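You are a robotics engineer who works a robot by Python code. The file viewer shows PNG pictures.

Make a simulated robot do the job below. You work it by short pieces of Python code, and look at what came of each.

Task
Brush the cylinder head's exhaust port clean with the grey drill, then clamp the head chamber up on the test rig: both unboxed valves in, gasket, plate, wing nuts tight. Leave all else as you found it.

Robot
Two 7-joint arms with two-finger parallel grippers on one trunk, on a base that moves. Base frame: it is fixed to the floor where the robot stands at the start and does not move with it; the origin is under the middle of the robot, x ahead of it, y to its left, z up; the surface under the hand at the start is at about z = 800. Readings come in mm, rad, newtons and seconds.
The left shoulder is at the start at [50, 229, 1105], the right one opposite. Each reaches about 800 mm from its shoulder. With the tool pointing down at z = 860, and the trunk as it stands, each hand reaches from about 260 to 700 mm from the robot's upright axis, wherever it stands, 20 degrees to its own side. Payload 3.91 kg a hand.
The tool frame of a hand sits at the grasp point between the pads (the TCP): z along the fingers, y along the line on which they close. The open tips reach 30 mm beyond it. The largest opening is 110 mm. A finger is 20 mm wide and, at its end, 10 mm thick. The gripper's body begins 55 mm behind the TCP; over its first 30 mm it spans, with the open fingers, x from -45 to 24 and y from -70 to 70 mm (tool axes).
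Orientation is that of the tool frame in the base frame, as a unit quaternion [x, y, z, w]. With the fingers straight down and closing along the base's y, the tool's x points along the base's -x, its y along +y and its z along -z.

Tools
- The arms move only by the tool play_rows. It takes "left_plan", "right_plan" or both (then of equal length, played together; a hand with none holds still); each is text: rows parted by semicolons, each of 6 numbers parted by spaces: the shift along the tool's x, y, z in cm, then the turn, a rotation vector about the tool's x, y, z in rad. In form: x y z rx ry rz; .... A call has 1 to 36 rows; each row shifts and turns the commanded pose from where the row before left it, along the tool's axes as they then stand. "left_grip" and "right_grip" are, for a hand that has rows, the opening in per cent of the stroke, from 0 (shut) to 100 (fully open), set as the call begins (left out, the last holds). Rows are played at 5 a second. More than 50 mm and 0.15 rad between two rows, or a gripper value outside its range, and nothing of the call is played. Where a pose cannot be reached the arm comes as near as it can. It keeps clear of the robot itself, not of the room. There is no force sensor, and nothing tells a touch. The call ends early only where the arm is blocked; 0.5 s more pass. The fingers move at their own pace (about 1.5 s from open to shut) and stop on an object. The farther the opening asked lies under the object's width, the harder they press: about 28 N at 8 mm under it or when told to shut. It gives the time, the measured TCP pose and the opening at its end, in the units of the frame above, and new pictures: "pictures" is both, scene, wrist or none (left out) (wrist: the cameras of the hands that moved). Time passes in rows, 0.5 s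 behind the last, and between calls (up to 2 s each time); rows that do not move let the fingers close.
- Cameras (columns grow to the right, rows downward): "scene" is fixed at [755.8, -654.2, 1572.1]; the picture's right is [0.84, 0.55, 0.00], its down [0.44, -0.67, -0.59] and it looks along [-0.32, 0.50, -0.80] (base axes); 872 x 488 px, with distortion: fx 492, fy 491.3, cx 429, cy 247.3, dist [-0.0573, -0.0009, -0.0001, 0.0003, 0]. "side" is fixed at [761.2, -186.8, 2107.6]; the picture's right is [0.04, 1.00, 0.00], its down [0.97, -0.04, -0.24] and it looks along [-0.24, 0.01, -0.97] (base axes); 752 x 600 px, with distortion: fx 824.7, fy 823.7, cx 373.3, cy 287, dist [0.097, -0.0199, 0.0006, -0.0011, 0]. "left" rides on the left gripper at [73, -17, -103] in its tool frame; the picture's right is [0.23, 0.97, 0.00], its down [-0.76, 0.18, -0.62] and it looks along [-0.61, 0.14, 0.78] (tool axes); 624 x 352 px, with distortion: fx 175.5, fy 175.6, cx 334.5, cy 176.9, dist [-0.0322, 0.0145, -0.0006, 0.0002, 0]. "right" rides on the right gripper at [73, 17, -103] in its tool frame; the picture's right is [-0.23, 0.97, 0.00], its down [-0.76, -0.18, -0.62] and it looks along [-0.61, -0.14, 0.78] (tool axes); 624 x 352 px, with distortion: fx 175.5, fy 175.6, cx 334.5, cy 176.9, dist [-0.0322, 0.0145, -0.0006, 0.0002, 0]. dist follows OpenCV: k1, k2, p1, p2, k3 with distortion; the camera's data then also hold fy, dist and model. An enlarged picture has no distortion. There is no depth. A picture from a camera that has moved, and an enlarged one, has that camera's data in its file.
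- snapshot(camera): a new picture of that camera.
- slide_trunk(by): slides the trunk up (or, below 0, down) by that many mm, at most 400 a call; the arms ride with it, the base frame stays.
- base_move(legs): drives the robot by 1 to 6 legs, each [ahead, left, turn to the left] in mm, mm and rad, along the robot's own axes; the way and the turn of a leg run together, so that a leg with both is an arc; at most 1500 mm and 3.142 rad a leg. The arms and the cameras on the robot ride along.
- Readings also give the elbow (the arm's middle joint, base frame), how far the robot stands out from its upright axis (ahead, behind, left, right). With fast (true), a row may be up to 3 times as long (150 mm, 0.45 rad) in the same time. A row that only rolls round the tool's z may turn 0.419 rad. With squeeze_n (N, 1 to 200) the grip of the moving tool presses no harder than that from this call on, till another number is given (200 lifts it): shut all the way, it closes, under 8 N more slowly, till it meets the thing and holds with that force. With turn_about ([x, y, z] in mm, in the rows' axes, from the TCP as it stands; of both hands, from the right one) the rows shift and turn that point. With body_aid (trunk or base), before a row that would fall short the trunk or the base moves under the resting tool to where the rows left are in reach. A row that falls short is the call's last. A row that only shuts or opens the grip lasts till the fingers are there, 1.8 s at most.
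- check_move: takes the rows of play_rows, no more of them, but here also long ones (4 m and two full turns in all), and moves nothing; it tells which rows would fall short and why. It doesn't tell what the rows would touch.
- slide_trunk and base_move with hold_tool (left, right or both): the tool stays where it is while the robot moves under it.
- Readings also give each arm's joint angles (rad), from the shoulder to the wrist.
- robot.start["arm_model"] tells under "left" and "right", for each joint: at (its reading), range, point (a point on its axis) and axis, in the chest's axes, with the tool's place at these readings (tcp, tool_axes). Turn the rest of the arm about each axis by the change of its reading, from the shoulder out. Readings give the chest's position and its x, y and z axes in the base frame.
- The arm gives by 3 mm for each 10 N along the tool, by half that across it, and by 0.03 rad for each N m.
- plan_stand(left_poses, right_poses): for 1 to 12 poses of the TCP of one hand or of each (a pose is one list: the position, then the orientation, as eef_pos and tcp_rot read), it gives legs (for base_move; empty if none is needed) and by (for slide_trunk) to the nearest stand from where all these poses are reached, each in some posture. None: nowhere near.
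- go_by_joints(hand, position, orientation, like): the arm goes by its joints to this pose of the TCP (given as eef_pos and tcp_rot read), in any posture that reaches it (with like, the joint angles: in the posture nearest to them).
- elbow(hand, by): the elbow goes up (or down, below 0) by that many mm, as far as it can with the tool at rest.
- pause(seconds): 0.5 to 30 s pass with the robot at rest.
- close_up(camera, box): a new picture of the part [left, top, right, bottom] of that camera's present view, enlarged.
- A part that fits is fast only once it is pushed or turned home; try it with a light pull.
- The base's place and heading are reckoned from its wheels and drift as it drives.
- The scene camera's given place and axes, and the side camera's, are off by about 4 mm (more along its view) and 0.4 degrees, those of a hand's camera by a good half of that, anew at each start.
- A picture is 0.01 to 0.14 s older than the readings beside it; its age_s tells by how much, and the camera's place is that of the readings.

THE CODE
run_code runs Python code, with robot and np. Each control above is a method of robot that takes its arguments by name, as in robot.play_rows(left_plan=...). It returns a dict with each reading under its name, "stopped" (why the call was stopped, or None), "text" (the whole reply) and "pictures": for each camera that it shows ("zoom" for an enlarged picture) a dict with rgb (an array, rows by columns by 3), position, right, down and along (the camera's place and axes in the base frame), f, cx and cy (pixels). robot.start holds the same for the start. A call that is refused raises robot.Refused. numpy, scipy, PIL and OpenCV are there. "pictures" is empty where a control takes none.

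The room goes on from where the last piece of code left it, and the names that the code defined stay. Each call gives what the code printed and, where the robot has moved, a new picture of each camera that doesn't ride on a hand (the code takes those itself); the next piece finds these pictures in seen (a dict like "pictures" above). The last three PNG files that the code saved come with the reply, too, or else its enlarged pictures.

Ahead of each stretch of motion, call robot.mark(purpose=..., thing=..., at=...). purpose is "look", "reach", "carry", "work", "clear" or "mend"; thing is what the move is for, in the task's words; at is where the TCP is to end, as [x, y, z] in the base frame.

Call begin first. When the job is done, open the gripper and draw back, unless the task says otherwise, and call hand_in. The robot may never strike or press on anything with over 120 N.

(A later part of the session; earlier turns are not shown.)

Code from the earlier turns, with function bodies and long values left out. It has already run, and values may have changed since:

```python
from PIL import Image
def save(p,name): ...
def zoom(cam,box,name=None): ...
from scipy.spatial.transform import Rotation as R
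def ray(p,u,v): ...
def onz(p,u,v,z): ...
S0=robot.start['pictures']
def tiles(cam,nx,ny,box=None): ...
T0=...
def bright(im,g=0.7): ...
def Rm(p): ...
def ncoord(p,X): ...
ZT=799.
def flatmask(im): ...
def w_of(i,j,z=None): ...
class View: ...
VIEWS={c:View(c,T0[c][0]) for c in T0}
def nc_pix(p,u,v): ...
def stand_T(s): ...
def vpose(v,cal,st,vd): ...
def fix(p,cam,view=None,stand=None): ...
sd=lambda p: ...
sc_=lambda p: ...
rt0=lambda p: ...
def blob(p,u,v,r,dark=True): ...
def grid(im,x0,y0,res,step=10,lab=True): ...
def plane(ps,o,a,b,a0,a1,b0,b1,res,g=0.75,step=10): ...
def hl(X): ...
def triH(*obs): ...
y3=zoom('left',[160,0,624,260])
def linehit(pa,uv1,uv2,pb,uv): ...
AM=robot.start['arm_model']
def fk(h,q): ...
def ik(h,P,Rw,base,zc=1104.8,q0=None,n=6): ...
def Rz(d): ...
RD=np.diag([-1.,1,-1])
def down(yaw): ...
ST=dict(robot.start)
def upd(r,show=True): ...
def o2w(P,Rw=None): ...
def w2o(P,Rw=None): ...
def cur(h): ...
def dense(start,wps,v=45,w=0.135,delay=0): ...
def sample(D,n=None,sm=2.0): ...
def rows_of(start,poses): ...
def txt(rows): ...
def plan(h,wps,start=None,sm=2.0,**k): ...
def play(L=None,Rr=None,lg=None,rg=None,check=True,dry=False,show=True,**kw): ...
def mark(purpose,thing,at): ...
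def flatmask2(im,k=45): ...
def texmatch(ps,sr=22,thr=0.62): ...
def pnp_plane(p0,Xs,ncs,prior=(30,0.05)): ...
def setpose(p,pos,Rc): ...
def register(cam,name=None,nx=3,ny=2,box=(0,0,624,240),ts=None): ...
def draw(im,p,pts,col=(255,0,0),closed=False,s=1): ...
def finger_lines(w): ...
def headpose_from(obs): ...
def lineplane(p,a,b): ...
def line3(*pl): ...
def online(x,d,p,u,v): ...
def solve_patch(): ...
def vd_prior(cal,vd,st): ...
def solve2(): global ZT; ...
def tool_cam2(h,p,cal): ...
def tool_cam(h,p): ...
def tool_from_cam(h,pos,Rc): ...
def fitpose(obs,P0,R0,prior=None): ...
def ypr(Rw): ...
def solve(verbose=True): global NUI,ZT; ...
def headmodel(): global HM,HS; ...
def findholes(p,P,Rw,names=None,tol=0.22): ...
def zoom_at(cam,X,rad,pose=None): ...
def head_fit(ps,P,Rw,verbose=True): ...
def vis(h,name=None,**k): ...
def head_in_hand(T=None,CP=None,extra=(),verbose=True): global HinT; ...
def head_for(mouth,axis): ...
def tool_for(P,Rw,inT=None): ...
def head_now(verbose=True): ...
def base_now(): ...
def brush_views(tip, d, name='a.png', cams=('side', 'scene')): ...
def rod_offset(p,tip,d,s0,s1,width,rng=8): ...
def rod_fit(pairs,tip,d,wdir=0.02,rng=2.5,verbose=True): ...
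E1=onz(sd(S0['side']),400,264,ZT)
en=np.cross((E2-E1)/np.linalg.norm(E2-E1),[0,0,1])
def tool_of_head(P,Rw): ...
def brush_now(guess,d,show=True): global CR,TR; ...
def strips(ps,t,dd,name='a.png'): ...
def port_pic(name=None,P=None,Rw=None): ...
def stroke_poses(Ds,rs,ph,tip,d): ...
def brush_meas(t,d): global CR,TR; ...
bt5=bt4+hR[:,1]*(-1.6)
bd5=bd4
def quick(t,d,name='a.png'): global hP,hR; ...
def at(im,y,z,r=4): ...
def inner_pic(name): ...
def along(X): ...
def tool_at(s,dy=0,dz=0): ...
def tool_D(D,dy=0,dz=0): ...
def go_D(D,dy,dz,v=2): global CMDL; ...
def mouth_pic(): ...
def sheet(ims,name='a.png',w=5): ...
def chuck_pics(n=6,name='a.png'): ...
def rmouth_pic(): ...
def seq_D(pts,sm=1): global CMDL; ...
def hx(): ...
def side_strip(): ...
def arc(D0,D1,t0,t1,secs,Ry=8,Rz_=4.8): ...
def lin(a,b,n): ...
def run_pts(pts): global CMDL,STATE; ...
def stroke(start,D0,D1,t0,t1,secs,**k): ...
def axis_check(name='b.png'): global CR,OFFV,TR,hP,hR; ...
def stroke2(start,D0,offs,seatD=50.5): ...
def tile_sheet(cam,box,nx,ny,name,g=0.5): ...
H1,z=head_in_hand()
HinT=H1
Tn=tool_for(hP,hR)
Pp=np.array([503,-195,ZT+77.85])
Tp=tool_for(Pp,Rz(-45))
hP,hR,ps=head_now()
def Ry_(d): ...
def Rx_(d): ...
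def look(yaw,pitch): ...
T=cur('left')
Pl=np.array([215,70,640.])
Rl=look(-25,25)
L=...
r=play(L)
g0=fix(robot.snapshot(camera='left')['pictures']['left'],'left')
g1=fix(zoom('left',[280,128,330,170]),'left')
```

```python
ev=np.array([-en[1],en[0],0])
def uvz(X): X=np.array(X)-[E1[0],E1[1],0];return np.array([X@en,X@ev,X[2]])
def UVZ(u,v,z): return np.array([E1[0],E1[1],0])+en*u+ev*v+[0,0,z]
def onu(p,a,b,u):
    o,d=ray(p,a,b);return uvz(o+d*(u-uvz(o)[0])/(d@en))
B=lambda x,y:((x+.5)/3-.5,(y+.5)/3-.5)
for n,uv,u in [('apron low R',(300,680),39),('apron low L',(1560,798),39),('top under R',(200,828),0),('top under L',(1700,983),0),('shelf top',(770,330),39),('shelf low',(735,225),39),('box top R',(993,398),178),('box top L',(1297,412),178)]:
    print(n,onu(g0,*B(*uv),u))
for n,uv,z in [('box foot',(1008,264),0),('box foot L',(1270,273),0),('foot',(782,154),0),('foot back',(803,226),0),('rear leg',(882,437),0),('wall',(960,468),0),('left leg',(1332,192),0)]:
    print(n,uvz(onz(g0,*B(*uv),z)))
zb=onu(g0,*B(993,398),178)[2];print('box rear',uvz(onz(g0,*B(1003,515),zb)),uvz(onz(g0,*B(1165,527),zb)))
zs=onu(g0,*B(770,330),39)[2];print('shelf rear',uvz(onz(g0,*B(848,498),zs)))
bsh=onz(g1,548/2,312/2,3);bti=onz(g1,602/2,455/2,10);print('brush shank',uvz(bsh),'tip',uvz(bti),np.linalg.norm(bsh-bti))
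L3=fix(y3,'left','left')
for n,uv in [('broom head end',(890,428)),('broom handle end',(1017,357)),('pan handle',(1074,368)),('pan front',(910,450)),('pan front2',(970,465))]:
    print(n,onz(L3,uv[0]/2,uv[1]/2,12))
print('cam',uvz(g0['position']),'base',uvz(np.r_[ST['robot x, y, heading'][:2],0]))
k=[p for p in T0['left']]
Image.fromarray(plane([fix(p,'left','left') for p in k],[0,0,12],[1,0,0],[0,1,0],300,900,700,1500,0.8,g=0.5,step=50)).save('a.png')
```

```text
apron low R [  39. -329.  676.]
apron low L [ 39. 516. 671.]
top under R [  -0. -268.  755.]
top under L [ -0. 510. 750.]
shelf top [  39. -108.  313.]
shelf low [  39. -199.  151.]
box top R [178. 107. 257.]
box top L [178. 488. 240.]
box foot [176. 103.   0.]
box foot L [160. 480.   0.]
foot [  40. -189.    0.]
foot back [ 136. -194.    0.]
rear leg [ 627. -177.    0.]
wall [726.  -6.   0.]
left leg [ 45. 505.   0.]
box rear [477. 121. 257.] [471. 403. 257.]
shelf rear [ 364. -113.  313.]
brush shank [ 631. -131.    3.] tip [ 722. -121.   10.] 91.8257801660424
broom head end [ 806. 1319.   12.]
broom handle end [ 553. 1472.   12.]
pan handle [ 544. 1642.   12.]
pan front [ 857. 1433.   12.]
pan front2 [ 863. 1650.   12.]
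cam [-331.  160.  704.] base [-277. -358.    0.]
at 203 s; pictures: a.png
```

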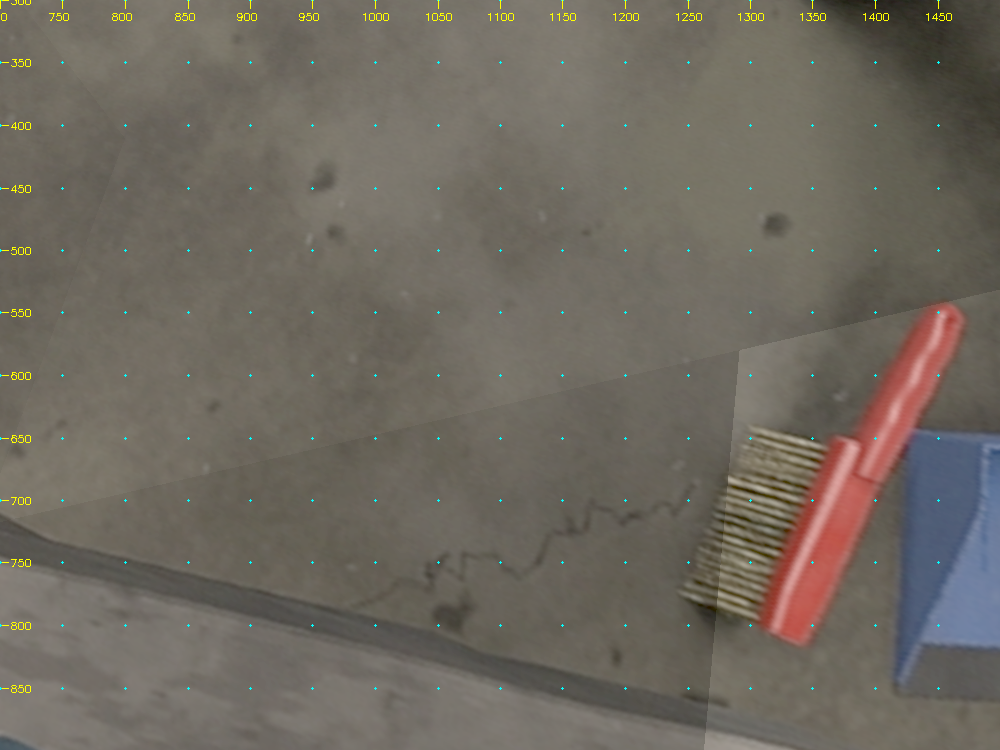

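```python
np.set_printoptions(precision=1)
TRc=cur('right')
PR=np.array([430,-760,1130.]);RR=look(-55,40)
Rr=plan('right',[(TRc[0]+[0,0,60],None,20),(TRc[0]+[10,-60,170],down(15),45),(PR,RR,45)],delay=2)
PL=np.array([330,200,1130.]);RL=look(35,45)
L=plan('left',[([240,110,820],look(-10,20),45),(PL,RL,45)])
mark('look','brush of the drill',PR)
r=play(L,Rr,rg=90)
if r:
    tile_sheet('left',(0,0,624,234),3,2,'a.png',0.55);tile_sheet('right',(0,0,624,234),3,2,'b.png',0.55)
```

```text
21 rows; check: right hand would fall short: row 21 (row 21: joint 1, 6 at its end (1 is at the shoulder); short by 8.0 mm and 0.035 rad; another posture of the arm reaches the last pose; with body_aid the robot looks for a place from which the rows are in reach)
at 203 s; pictures: scene, side
```

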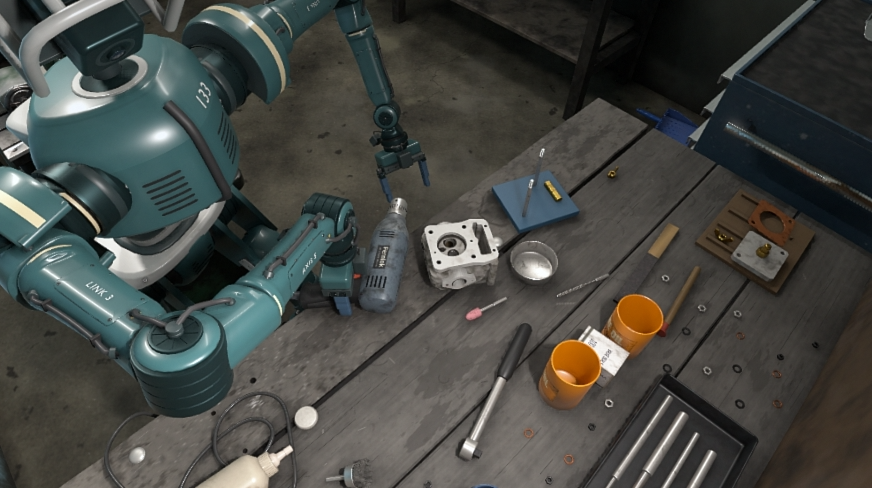

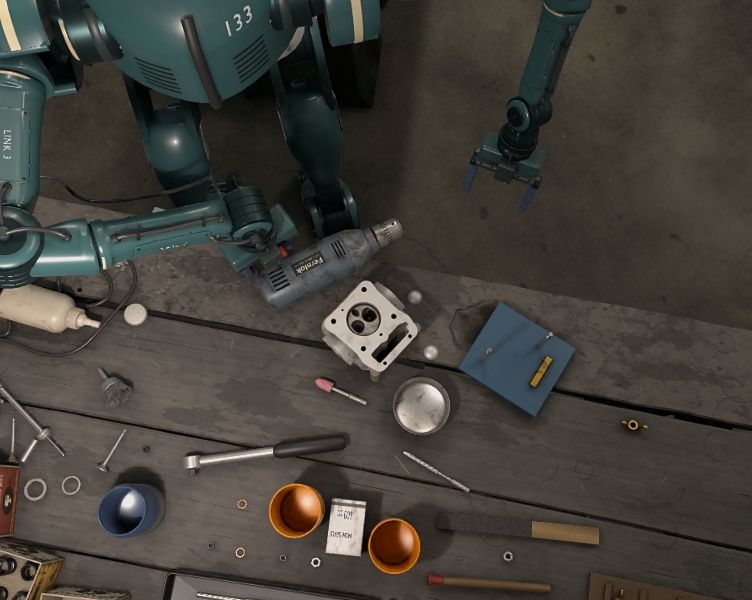

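```python
TRc=cur('right')
mark('mend','grey drill',TRc[0]+[22,-42,0])
play(Rr=plan('right',[(TRc[0]+[22,-42,0.5],None,8)],delay=2),rg=0,show=False)
mark('clear','grey drill',TRc[0]+[22,-42,60])
play(Rr=[np.zeros(6)],rg=84,show=False)
TRc=cur('right')
PR=np.array([470,-760,1080.]);RR=look(-40,40)
Rr=plan('right',[(TRc[0]+[0,0,60],None,20),(TRc[0]+[15,-60,150],down(15),45),(PR,RR,45)])
L=plan('left',[([240,110,820],look(-10,20),45),(PL,RL,45)])
mark('look','brush of the drill',PR)
r=play(L,Rr)
if r:
    tile_sheet('left',(0,0,624,234),3,2,'a.png',0.55);tile_sheet('right',(0,0,624,234),3,2,'b.png',0.55)
```

```text
t 210.9 stopped: None
  left [ 332.6  199.5 1129. ] yaw 34.9 z [ 57.5  40.4 -71.1] w 100.6 q [ 0.5  2.3 -0.5  1.9  1.8 -0.7  0.5]
  right [ 472.1 -759.3 1078.6] yaw -39.6 z [ 49.2 -41.  -76.8] w 83.8 q [ 2.2  1.4 -1.8  2.3  1.2 -1.9  1.6]
at 211 s; pictures: scene, side, a.png, b.png
```

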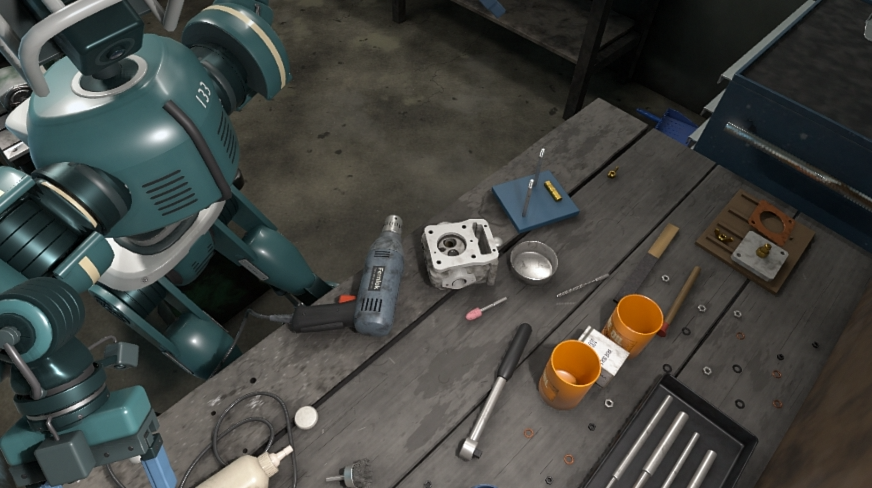

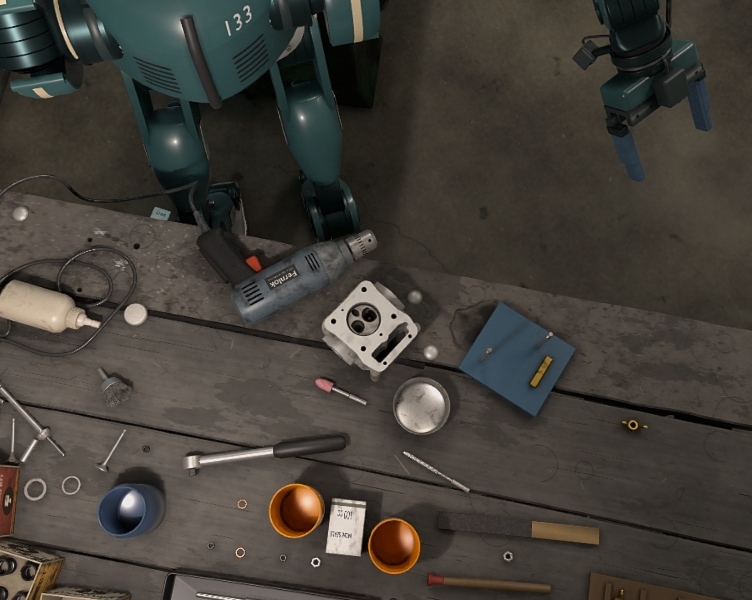

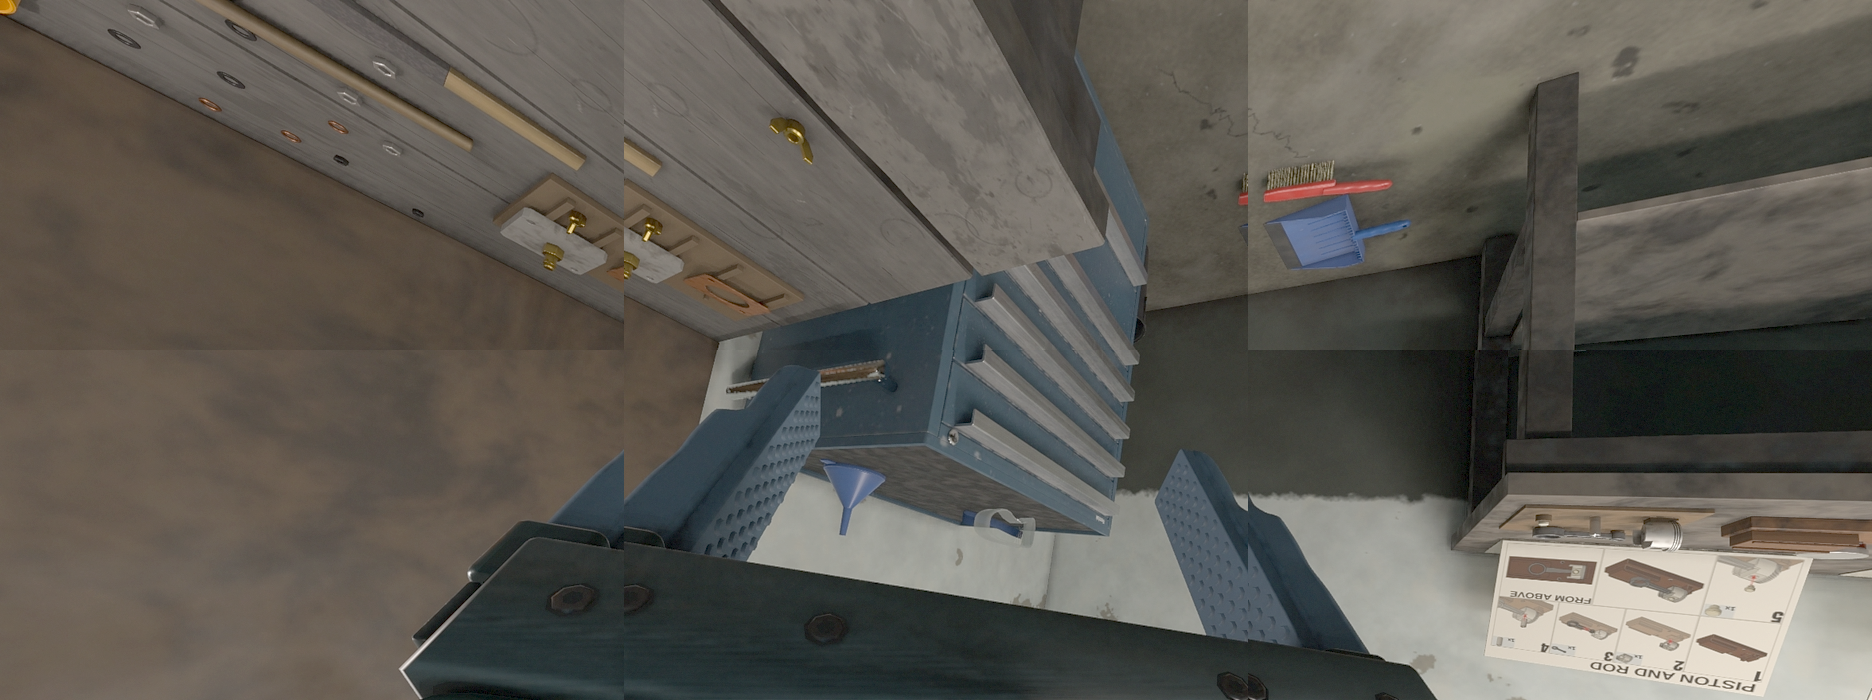

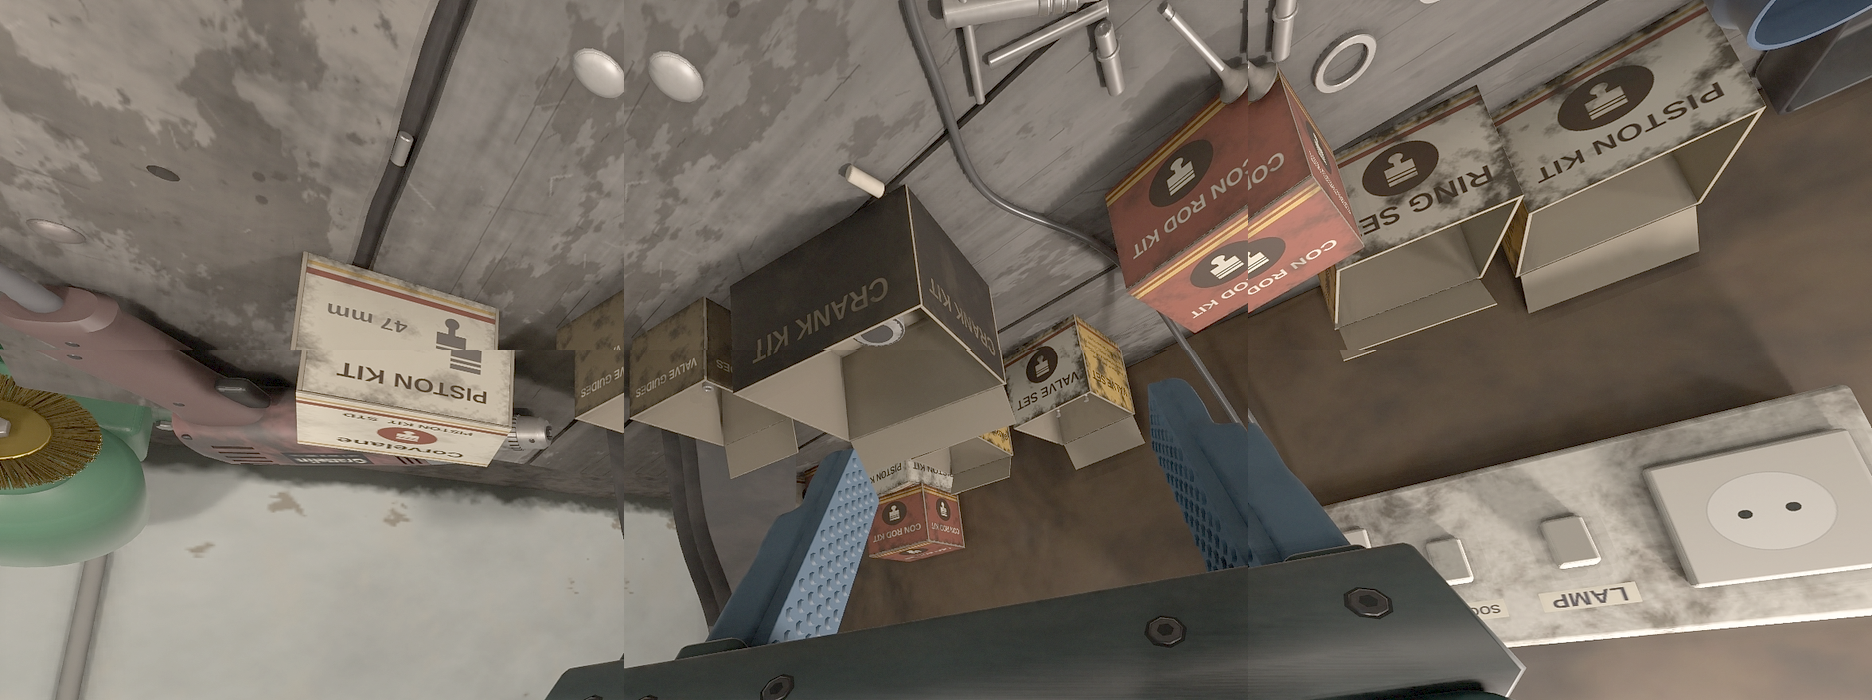

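```python
np.set_printoptions(precision=0)
z=zoom('right',[130,115,215,175]);Image.fromarray(bright(z['rgb'],0.55)).save('c.png')
LT=[fix(p,'left') for p in tiles('left',4,3,(200,0,624,200))]
Image.fromarray(plane(LT,[0,0,0],[1,0,0],[0,1,0],-300,1500,300,2100,1.6,g=0.45,step=100)).save('a.png')
h1=fix(zoom('left',[400,35,490,100]),'left');Image.fromarray(bright(h1['rgb'],0.5)).resize((1248,700),Image.BICUBIC).save('b.png')
print(cur('left')[0],h1['position'])
```

```text
[ 333.  199. 1129.] [ 242.  115. 1151.]
at 211 s; pictures: c.png, a.png, b.png
```

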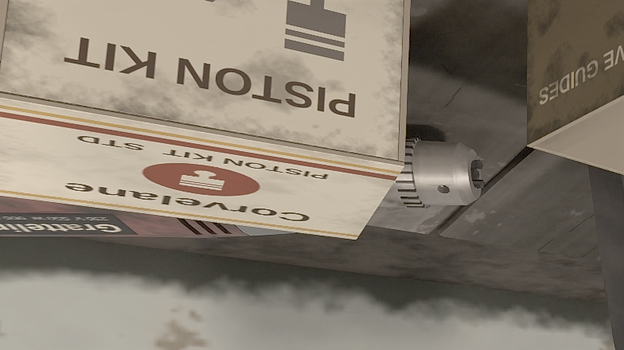

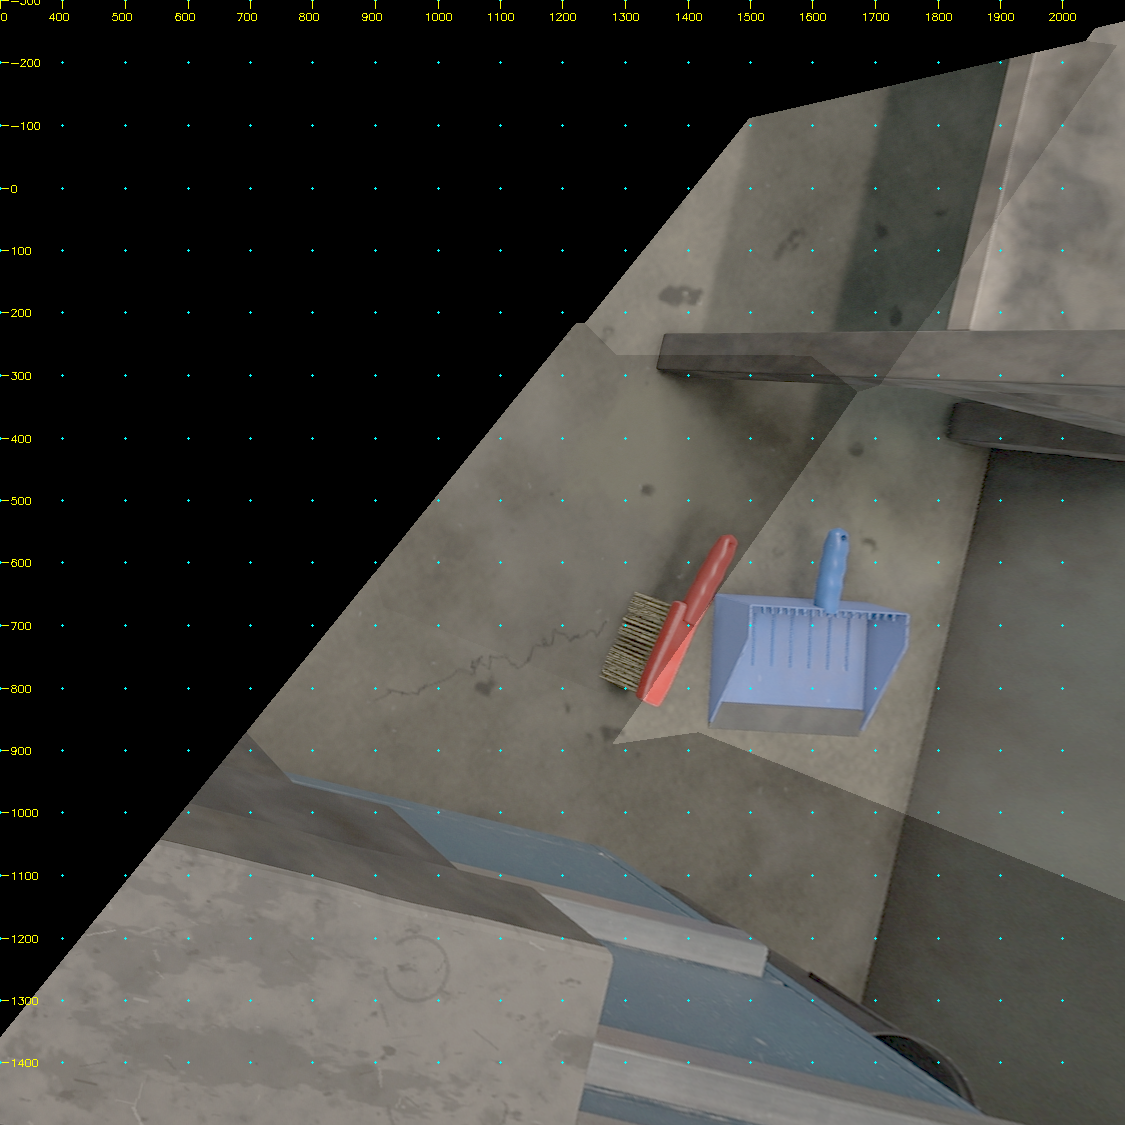

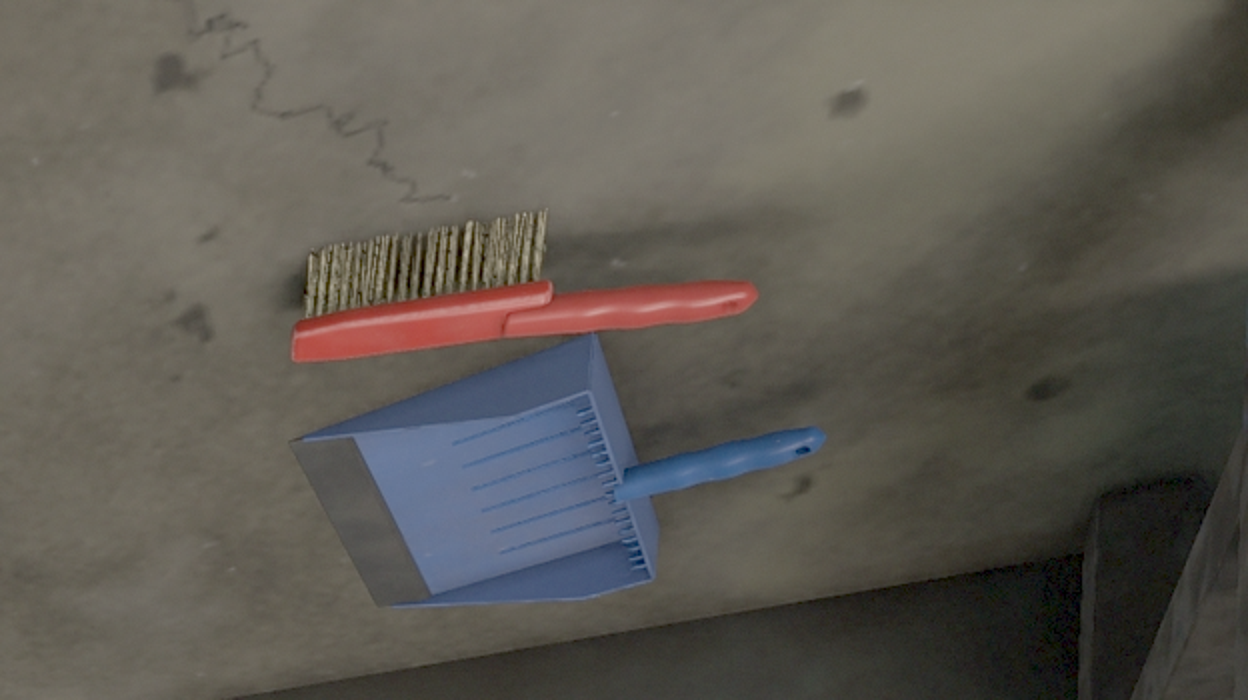

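```python
import inspect
ps=robot.snapshot(camera='scene')['pictures']['scene']
pd=robot.snapshot(camera='side')['pictures']['side']
from PIL import Image
Image.fromarray(ps['rgb']).resize((1308,732),Image.LANCZOS).save('a_scene.png')
Image.fromarray(pd['rgb']).resize((1128,900),Image.LANCZOS).save('a_side.png')
```

```text
at 211 s; pictures: a_scene.png, a_side.png
```

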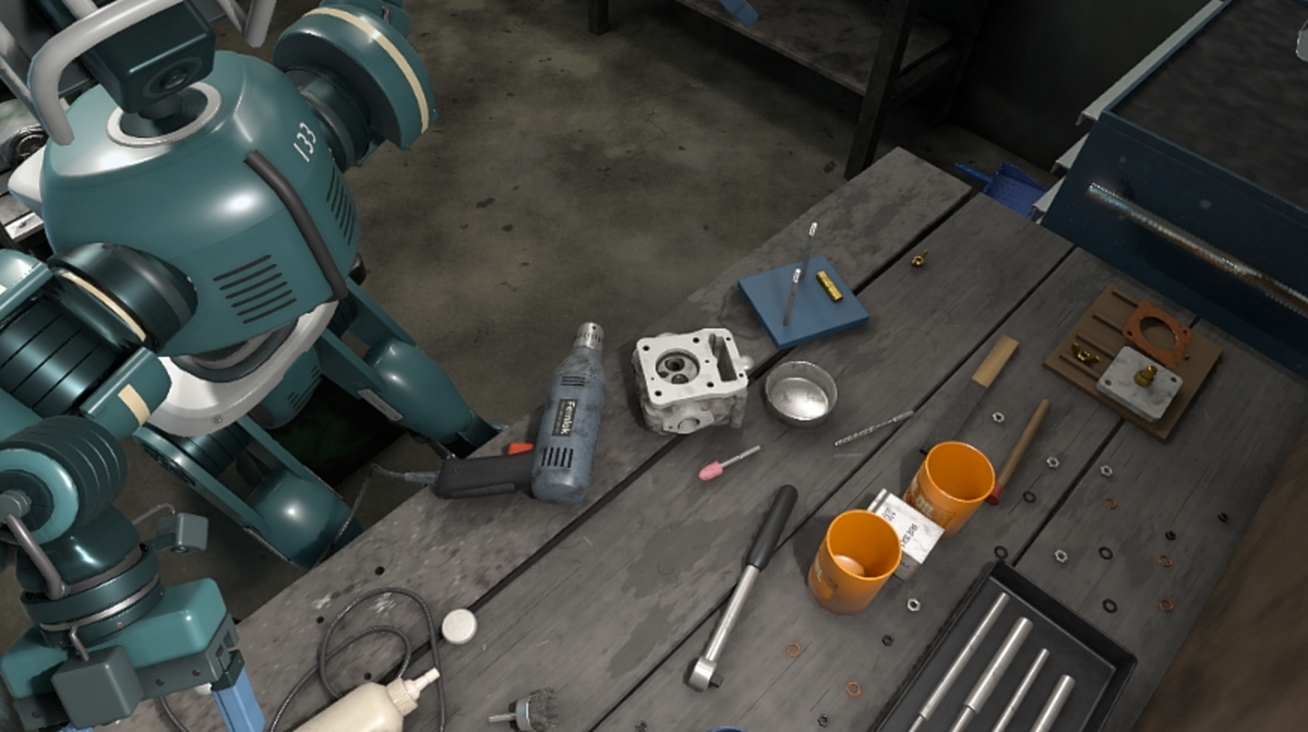

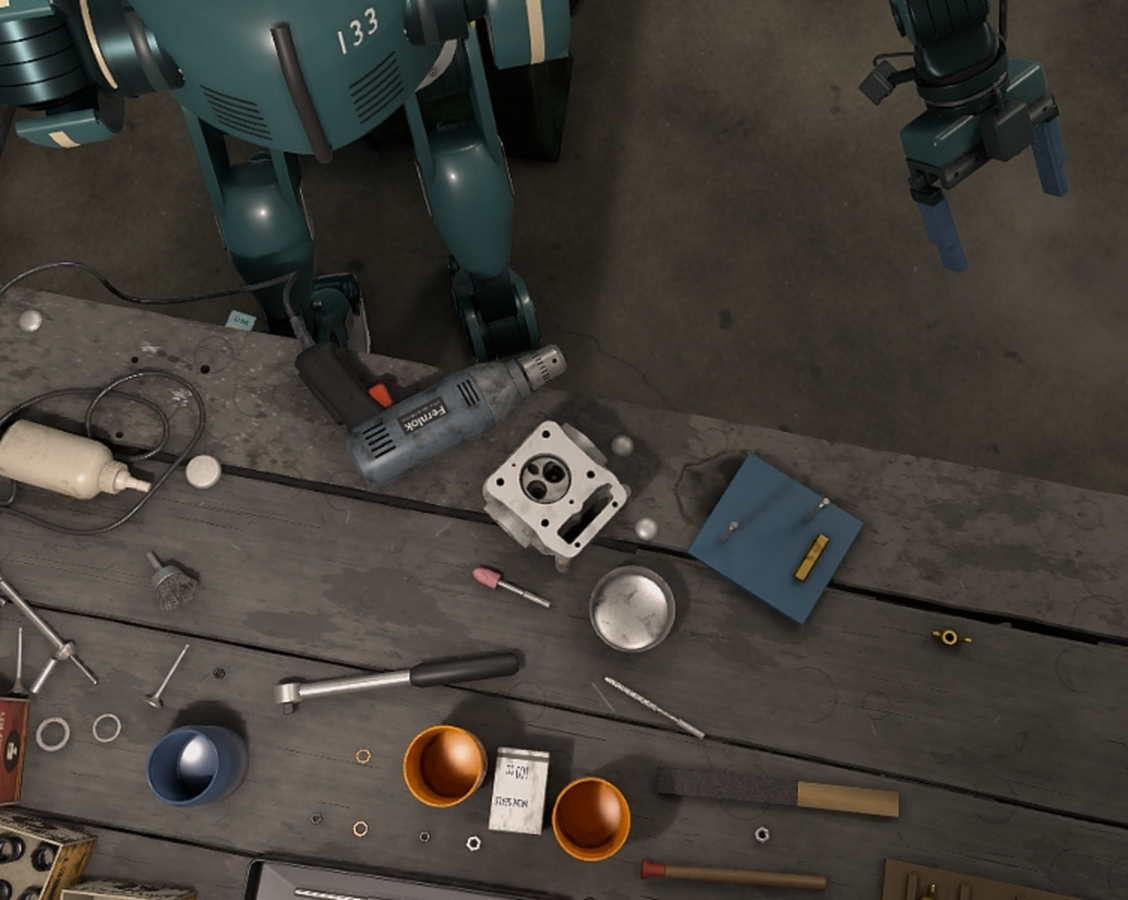

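```python
z1=fix(zoom('scene',[540,340,800,488]),'scene');z2=fix(zoom('side',[400,480,660,600]),'side')
save(z1,'a.png');save(z2,'b.png');print(z1['rgb'].shape,z2['rgb'].shape)
tile_sheet('right',[0,0,624,352],2,2,'c.png',0.6)
for h in('left','right'):
    m=AM[h];print(h,np.round(m['range'],2).tolist());P,Rw,pts,ax=fk(h,np.zeros(7));print(pts,ax,P)
```

```text
(487, 872, 3) (599, 752, 3)
left [[-1.15, 2.97], [-0.4, 2.57], [-2.57, 2.57], [0.03, 2.51], [-2.86, 2.86], [-2.01, 2.01], [-3.0, 3.0]]
[[  50.  165.    0.]
 [  50.  229.    0.]
 [  50.  229.  -93.]
 [  70.  229. -310.]
 [  50.  229. -406.]
 [  50.  229. -610.]
 [  50.  229. -665.]] [[ 0. -1.  0.]
 [ 1.  0.  0.]
 [-0. -0.  1.]
 [-0. -1. -0.]
 [ 0. -0.  1.]
 [-0. -1. -0.]
 [ 0. -0.  1.]] [  50.  229. -800.]
right [[-1.15, 2.97], [-0.4, 2.57], [-2.57, 2.57], [0.03, 2.51], [-2.86, 2.86], [-2.01, 2.01], [-3.0, 3.0]]
[[  50. -165.    0.]
 [  50. -229.    0.]
 [  50. -229.  -93.]
 [  70. -229. -310.]
 [  50. -229. -406.]
 [  50. -229. -610.]
 [  50. -229. -665.]] [[ 0. -1.  0.]
 [-1.  0.  0.]
 [-0. -0. -1.]
 [-0. -1.  0.]
 [-0. -0. -1.]
 [-0. -1.  0.]
 [-0.  0. -1.]] [  50. -229. -800.]
at 211 s; pictures: a.png, b.png, c.png
```

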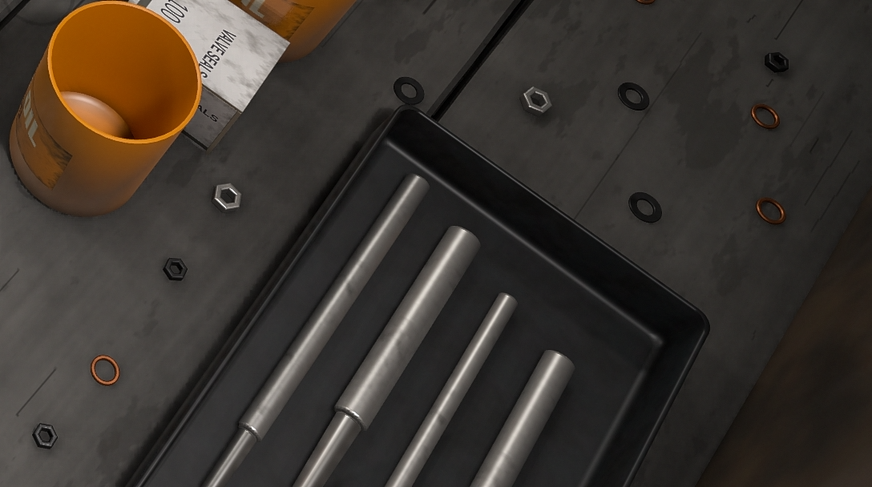

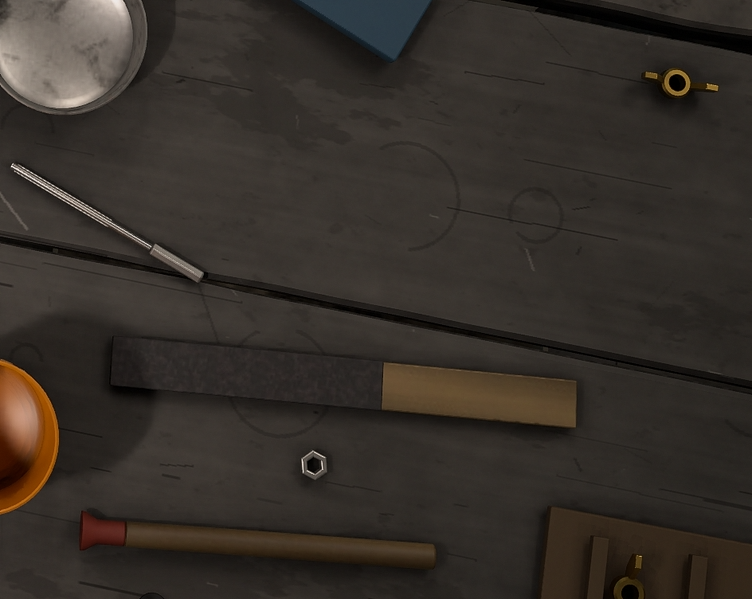

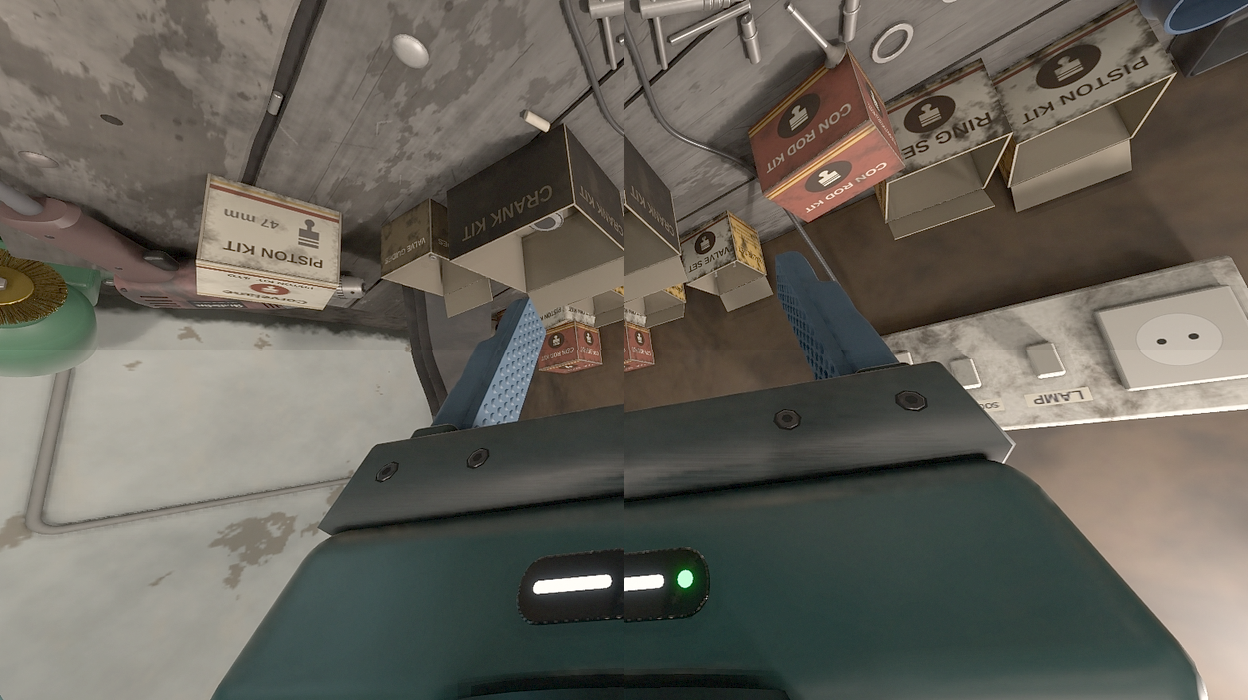

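```python
a=onz(z2,112,361,ZT+6);b=onz(z2,576,403,ZT+6);print('stick',a,b,np.linalg.norm(a-b))
print('w',np.linalg.norm(onz(z2,576,381,ZT+6)-onz(z2,576,427,ZT+6)))
r1=onz(z1,418,180,ZT+10);print('rod1 right end',r1, onz(z1,248,433,ZT+10))
z3=fix(zoom('side',[150,540,400,600]),'side');save(z3,'a.png');print(z3['rgb'].shape)
z4=fix(zoom('scene',[640,180,740,330]),'scene');save(z4,'b.png')
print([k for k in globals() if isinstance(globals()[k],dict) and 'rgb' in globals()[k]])
print(list(VIEWS))
```

```text
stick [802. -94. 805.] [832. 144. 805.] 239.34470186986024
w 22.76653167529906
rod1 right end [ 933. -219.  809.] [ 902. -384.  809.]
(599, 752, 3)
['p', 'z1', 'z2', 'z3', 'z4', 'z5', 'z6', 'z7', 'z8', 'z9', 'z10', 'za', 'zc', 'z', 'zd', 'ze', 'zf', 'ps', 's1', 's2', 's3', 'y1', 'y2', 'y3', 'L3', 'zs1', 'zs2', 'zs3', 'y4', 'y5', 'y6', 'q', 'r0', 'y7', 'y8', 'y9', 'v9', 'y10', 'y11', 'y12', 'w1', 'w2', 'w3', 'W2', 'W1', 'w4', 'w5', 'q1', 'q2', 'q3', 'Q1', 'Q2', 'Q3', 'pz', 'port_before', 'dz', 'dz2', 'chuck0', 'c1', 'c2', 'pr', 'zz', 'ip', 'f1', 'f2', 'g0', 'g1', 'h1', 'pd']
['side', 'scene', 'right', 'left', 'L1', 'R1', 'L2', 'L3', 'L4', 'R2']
at 211 s; pictures: a.png, b.png
```

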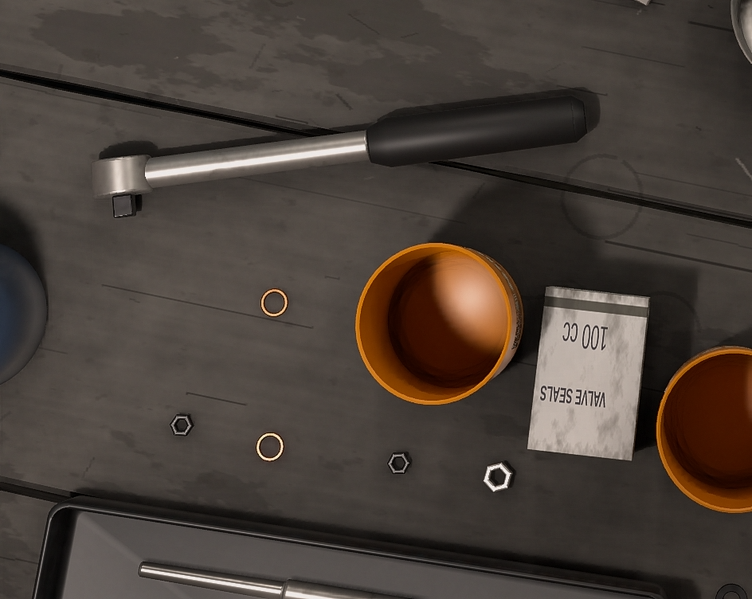

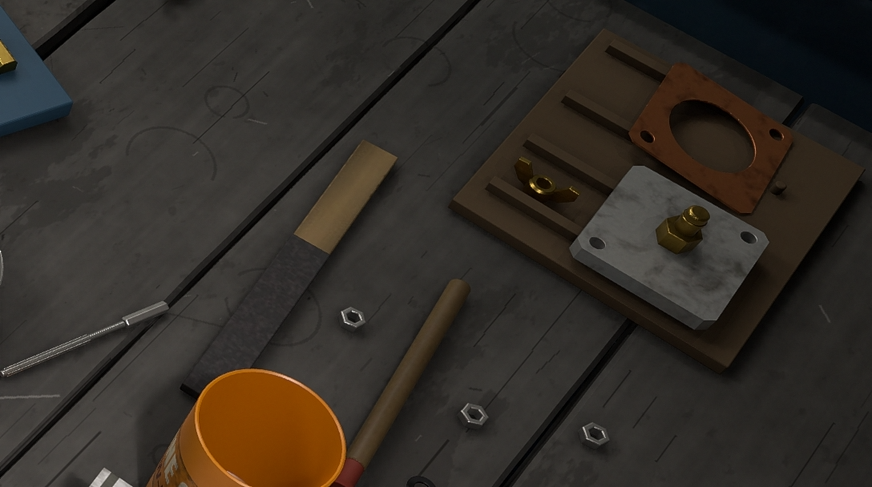

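```python
l1=onz(z3,140,569,ZT+10);print(l1,np.linalg.norm(l1-r1),onz(z3,285,590,ZT+10))
a=onz(z3,93,180,ZT+12);b=onz(z3,590,113,ZT+12);print('ratchet',a,b,np.linalg.norm(a-b))
print({k:v for k,v in ST.items() if k!='text'})
print(robot.start.keys())
print(robot.start.get('text'))
```

```text
099.6], 'chest axes': [[0.9867, 0.1628, 0.0], [-0.1628, 0.9867, 0.0], [0.0, 0.0, 1.0]], 'pictures': {'scene': {'position': array([ 756., -654., 1572.]), 'right': array([1., 1., 0.]), 'down': array([ 0., -1., -1.]), 'along': array([-0.,  0., -1.]), 'f': 492.0, 'cx': 429.0, 'cy': 247.3, 'fy': 491.3, 'dist': array([-0., -0., -0.,  0.,  0.]), 'model': 'radial', 'age_s': 0.112, 'rgb': array([[[ 9, 21, 14],
        [ 9, 19, 12],
        [ 8, 15,  9],
        ...,
        [27, 39, 46],
        [31, 42, 51],
        [40, 52, 61]],

       [[ 9, 21, 15],
        [11, 22, 16],
        [ 9, 18, 12],
        ...,
        [19, 30, 37],
        [19, 30, 37],
        [22, 33, 41]],

       [[11, 23, 18],
        [11, 23, 17],
        [ 9, 20, 14],
        ...,
        [19, 29, 35],
        [20, 30, 37],
        [19, 29, 36]],

       ...,

       [[42, 46, 45],
        [42, 47, 45],
        [42, 47, 44],
        ...,
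        [69, 56, 44],
        [69, 56, 45],
        [70, 58, 46]],

       [[48, 52, 50],
        [45, 50, 47],
        [41, 46, 43],
        ...,
        [72, 58, 47],
        [72, 58, 47],
        [70, 58, 46]],

       [[50, 57, 54],
        [48, 54, 51],
        [44, 49, 46],
        ...,
        [71, 57, 46],
        [72, 57, 47],
        [70, 57, 47]]], shape=(488, 872, 3), dtype=uint8)}, 'right': {'position': array([ 380., -365., 1152.]), 'right': array([ 0.,  1., -0.]), 'down': array([ 1., -0.,  1.]), 'along': array([ 1., -0., -1.]), 'f': 175.5, 'cx': 334.5, 'cy': 176.9, 'fy': 175.6, 'dist': array([-0.,  0., -0.,  0.,  0.]), 'model': 'radial', 'age_s': 0.088, 'rgb': array([[[137, 121, 107],
        [139, 123, 108],
        [141, 126, 111],
        ...,
        [ 72,  66,  57],
        [ 72,  65,  57],
        [ 72,  65,  57]],

       [[134, 118, 103],
        [134, 119, 104],
        [136, 121, 106],
        ...,
        [ 73,  65,  58],
        [ 74,  66,  58],
        [ 74,  65,  57]],

       [[131, 115, 100],
        [132, 117, 101],
        [131, 116, 100],
        ...,
        [ 75,  67,  59],
        [ 75,  66,  59],
        [ 75,  66,  58]],

       ...,

       [[ 43,  33,  23],
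        [ 44,  34,  24],
        [ 44,  34,  24],
        ...,
        [ 53,  41,  29],
        [ 53,  41,  29],
        [ 54,  41,  30]],

       [[ 45,  34,  24],
        [ 44,  34,  24],
        [ 44,  33,  24],
        ...,
        [ 53,  41,  28],
        [ 54,  42,  30],
        [ 53,  41,  29]],

       [[ 43,  32,  22],
        [ 44,  33,  23],
        [ 45,  32,  24],
        ...,
        [ 56,  43,  30],
        [ 54,  42,  29],
        [ 54,  42,  29]]], shape=(352, 624, 3), dtype=uint8)}, 'left': {'position': array([ 374.,   44., 1120.]), 'right': array([-0.,  1.,  0.]), 'down': array([1., 0., 1.]), 'along': array([ 1.,  0., -1.]), 'f': 175.5, 'cx': 334.5, 'cy': 176.9, 'fy': 175.6, 'dist': array([-0.,  0., -0.,  0.,  0.]), 'model': 'radial', 'age_s': 0.109, 'rgb': array([[[157, 160, 159],
        [158, 159, 160],
        [159, 159, 161],
        ...,
        [ 82,  75,  63],
        [ 84,  78,  64],
        [ 84,  78,  64]],

       [[157, 159, 159],
        [157, 158, 159],
        [158, 158, 160],
        ...,
        [ 80,  74,  61],
        [ 82,  75,  62],
        [ 82,  75,  62]],

       [[156, 157, 158],
        [157, 157, 158],
        [157, 158, 159],
        ...,
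        [ 80,  73,  60],
        [ 79,  73,  59],
        [ 81,  74,  61]],

       ...,

       [[103,  80,  63],
        [102,  78,  63],
        [102,  79,  63],
        ...,
        [141, 141, 128],
        [143, 143, 130],
        [142, 141, 128]],

       [[102,  80,  63],
        [102,  79,  64],
        [102,  79,  63],
        ...,
        [140, 141, 128],
        [140, 141, 128],
        [140, 141, 127]],

       [[102,  80,  64],
        [103,  80,  64],
        [104,  81,  65],
        ...,
        [140, 142, 129],
        [139, 140, 127],
        [139, 141, 127]]], shape=(352, 624, 3), dtype=uint8)}, 'side': {'position': array([ 761., -187., 2108.]), 'right': array([0., 1., 0.]), 'down': array([ 1., -0., -0.]), 'along': array([-0.,  0., -1.]), 'f': 824.7, 'cx': 373.3, 'cy': 287.0, 'fy': 823.7, 'dist': array([ 0., -0.,  0., -0.,  0.]), 'model': 'radial', 'age_s': 0.082, 'rgb': array([[[46, 45, 36],
        [49, 48, 40],
        [47, 46, 38],
        ...,
        [58, 52, 44],
        [56, 50, 42],
        [56, 49, 42]],

       [[50, 48, 39],
        [51, 49, 41],
        [49, 47, 39],
        ...,
        [57, 52, 43],
        [54, 49, 40],
        [54, 48, 40]],

       [[57, 56, 48],
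        [52, 49, 41],
        [53, 49, 41],
        ...,
        [55, 49, 41],
        [54, 49, 40],
        [54, 48, 39]],

       ...,

       [[33, 29, 28],
        [40, 37, 35],
        [40, 37, 35],
        ...,
        [50, 46, 42],
        [51, 46, 42],
        [50, 45, 41]],

       [[32, 28, 27],
        [37, 34, 32],
        [35, 32, 30],
        ...,
        [47, 42, 38],
        [47, 42, 38],
        [46, 41, 37]],

       [[38, 35, 34],
        [38, 35, 34],
        [40, 37, 35],
        ...,
        [45, 40, 36],
        [45, 41, 37],
        [43, 40, 36]]], shape=(600, 752, 3), dtype=uint8)}}, 'arm_model': {'left': {'at': [1.46381, 0.34016, -1.1027, 1.64969, 1.49662, -2.008, 1.2692], 'range': [[-1.15192, 2.96706], [-0.40143, 2.56563], [-2.56563, 2.56563], [0.03491, 2.51327], [-2.86234, 2.86234], [-2.00713, 2.00713], [-3.00197, 3.00197]], 'point': [[50.0, 164.6, 0.0], [50.0, 229.0, 0.0], [137.2, 260.0, -9.4], [347.4, 315.6, -22.8], [392.5, 237.9, 16.5], [447.5, 61.5, 102.8], [447.5, 61.5, 47.8]], 'axis': [[0.0, -1.0, 0.0], [0.1067, 0.0, 0.9943], [-0.9373, -0.3337, 0.1006], [0.0545, -0.4253, -0.9034], [-0.2694, 0.8649, -0.4235], [-0.9548, -0.2972, 0.0002], [0.0002, 0.0001, 1.0]], 'slides': [False, False, False, False, False, False, False], 'tcp': [447.4, 61.5, -87.2], 'tool_axes': [[-1.0, -0.0003, 0.0002], [-0.0003, 1.0, -0.0001], [-0.0002, -0.0001, -1.0]]}, 'right': {'at': [-0.55013, 2.2129, 0.55013, 1.61635, 2.10452, -1.4584, 0.35954], 'range': [[-1.15192, 2.96706], [-0.40143, 2.56563], [-2.56563, 2.56563], [0.03491, 2.51327], [-2.86234, 2.86234], [-2.00713, 2.00713], [-3.00197, 3.00197]], 'point': [[50.0, -164.6, 0.0], [50.0, -229.0, 0.0], [79.1, -303.5, 47.5], [166.0, -471.0, 156.5], [262.4, -453.2, 155.8], [452.2, -381.9, 133.0], [452.2, -382.0, 78.0]],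 'axis': [[0.0, -1.0, 0.0], [-0.8524, 0.0, 0.5229], [0.3131, -0.8008, 0.5105], [-0.0887, 0.5106, 0.8553], [0.9303, 0.3492, -0.112], [0.3515, -0.9362, 0.0005], [0.0003, -0.0004, -1.0]], 'slides': [False, False, False, False, False, False, False], 'tcp': [452.3, -382.0, -57.0], 'tool_axes': [[-1.0, 0.0003, -0.0003], [0.0003, 1.0, -0.0004], [0.0003, -0.0004, -1.0]]}}, 'stopped in leg 1': "the robot was blocked (the scanner: something stands in the base's way); the commanded pose is now the measured one", "left joints allow a turn about the tool's z of": [3.491, -2.618], "right joints allow a turn about the tool's z of": [1.396, -4.538]}
dict_keys(['stopped', 'text', 'clock', 'left_eef_pos', 'left_tcp_rot', 'left_gripper_width', 'left_joint angles', 'left_elbow', 'right_eef_pos', 'right_tcp_rot', 'right_gripper_width', 'right_joint angles', 'right_elbow', 'trunk travel left (down, up)', 'robot x, y, heading', 'stands out', 'chest position', 'chest axes', 'pictures', 'arm_model'])
clock: 0.0
left_eef_pos: [446.7, 60.8, 1018.3]
left_tcp_rot: [0.0, 1.0, 0.0, 0.001]
left_gripper_width: 110.0
left_joint angles: [1.464, 0.34, -1.103, 1.649, 1.496, -2.009, 1.269]
left_elbow: [348.5, 317.5, 1084.3]
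right_eef_pos: [452.6, -382.5, 1047.5]
right_tcp_rot: [0.001, 1.0, 0.0, 0.0]
right_gripper_width: 110.2
right_joint angles: [-0.55, 2.213, 0.55, 1.616, 2.105, -1.459, 0.36]
right_elbow: [165.6, -468.3, 1262.3]
trunk travel left (down, up): [-325.0, 178.0]
robot x, y, heading: [-1.3, 2.8, 0.003]
stands out: [497.0, 295.0, 383.0, 542.0]
chest position: [-0.4, -1.0, 1104.8]
chest axes: [[1.0, 0.0, 0.0], [0.0, 1.0, 0.0], [0.0, 0.0, 1.0]]
at 211 s; pictures: none, as the robot has not moved
```

```python
l1=onz(z3,140,569,ZT+10);print(l1,np.linalg.norm(l1-r1),onz(z3,285,590,ZT+10))
a=onz(z3,93,180,ZT+12);b=onz(z3,590,113,ZT+12);print('ratchet',a,b,np.linalg.norm(a-b))
print(ST['trunk travel left (down, up)'],ST['stands out'],ST['robot x, y, heading'])
```

```text
[ 890. -454.  809.] 238.79584959734325 [ 902. -383.  809.]
ratchet [ 703. -479.  811.] [ 680. -228.  811.] 252.21853406413908
[-318.0, 185.0] [432.0, 295.0, 630.0, 597.0] [47.5, -419.0, 0.166]
at 211 s; pictures: none, as the robot has not moved
```

```python
a=S0['side']['rgb'][120:480,0:400];b=pd['rgb'][120:480,0:400]
im=np.hstack([a,b]);Image.fromarray(bright(im,0.7)).resize((1600,720),Image.LANCZOS).save('a.png')
zc1=fix(zoom('side',[0,160,260,400]),'side');Image.fromarray(bright(zc1['rgb'],0.7)).save('b.png')
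zc2=fix(zoom('scene',[80,280,440,488]),'scene');Image.fromarray(bright(zc2['rgb'],0.7)).save('c.png')
```

```text
at 211 s; pictures: a.png, b.png, c.png
```

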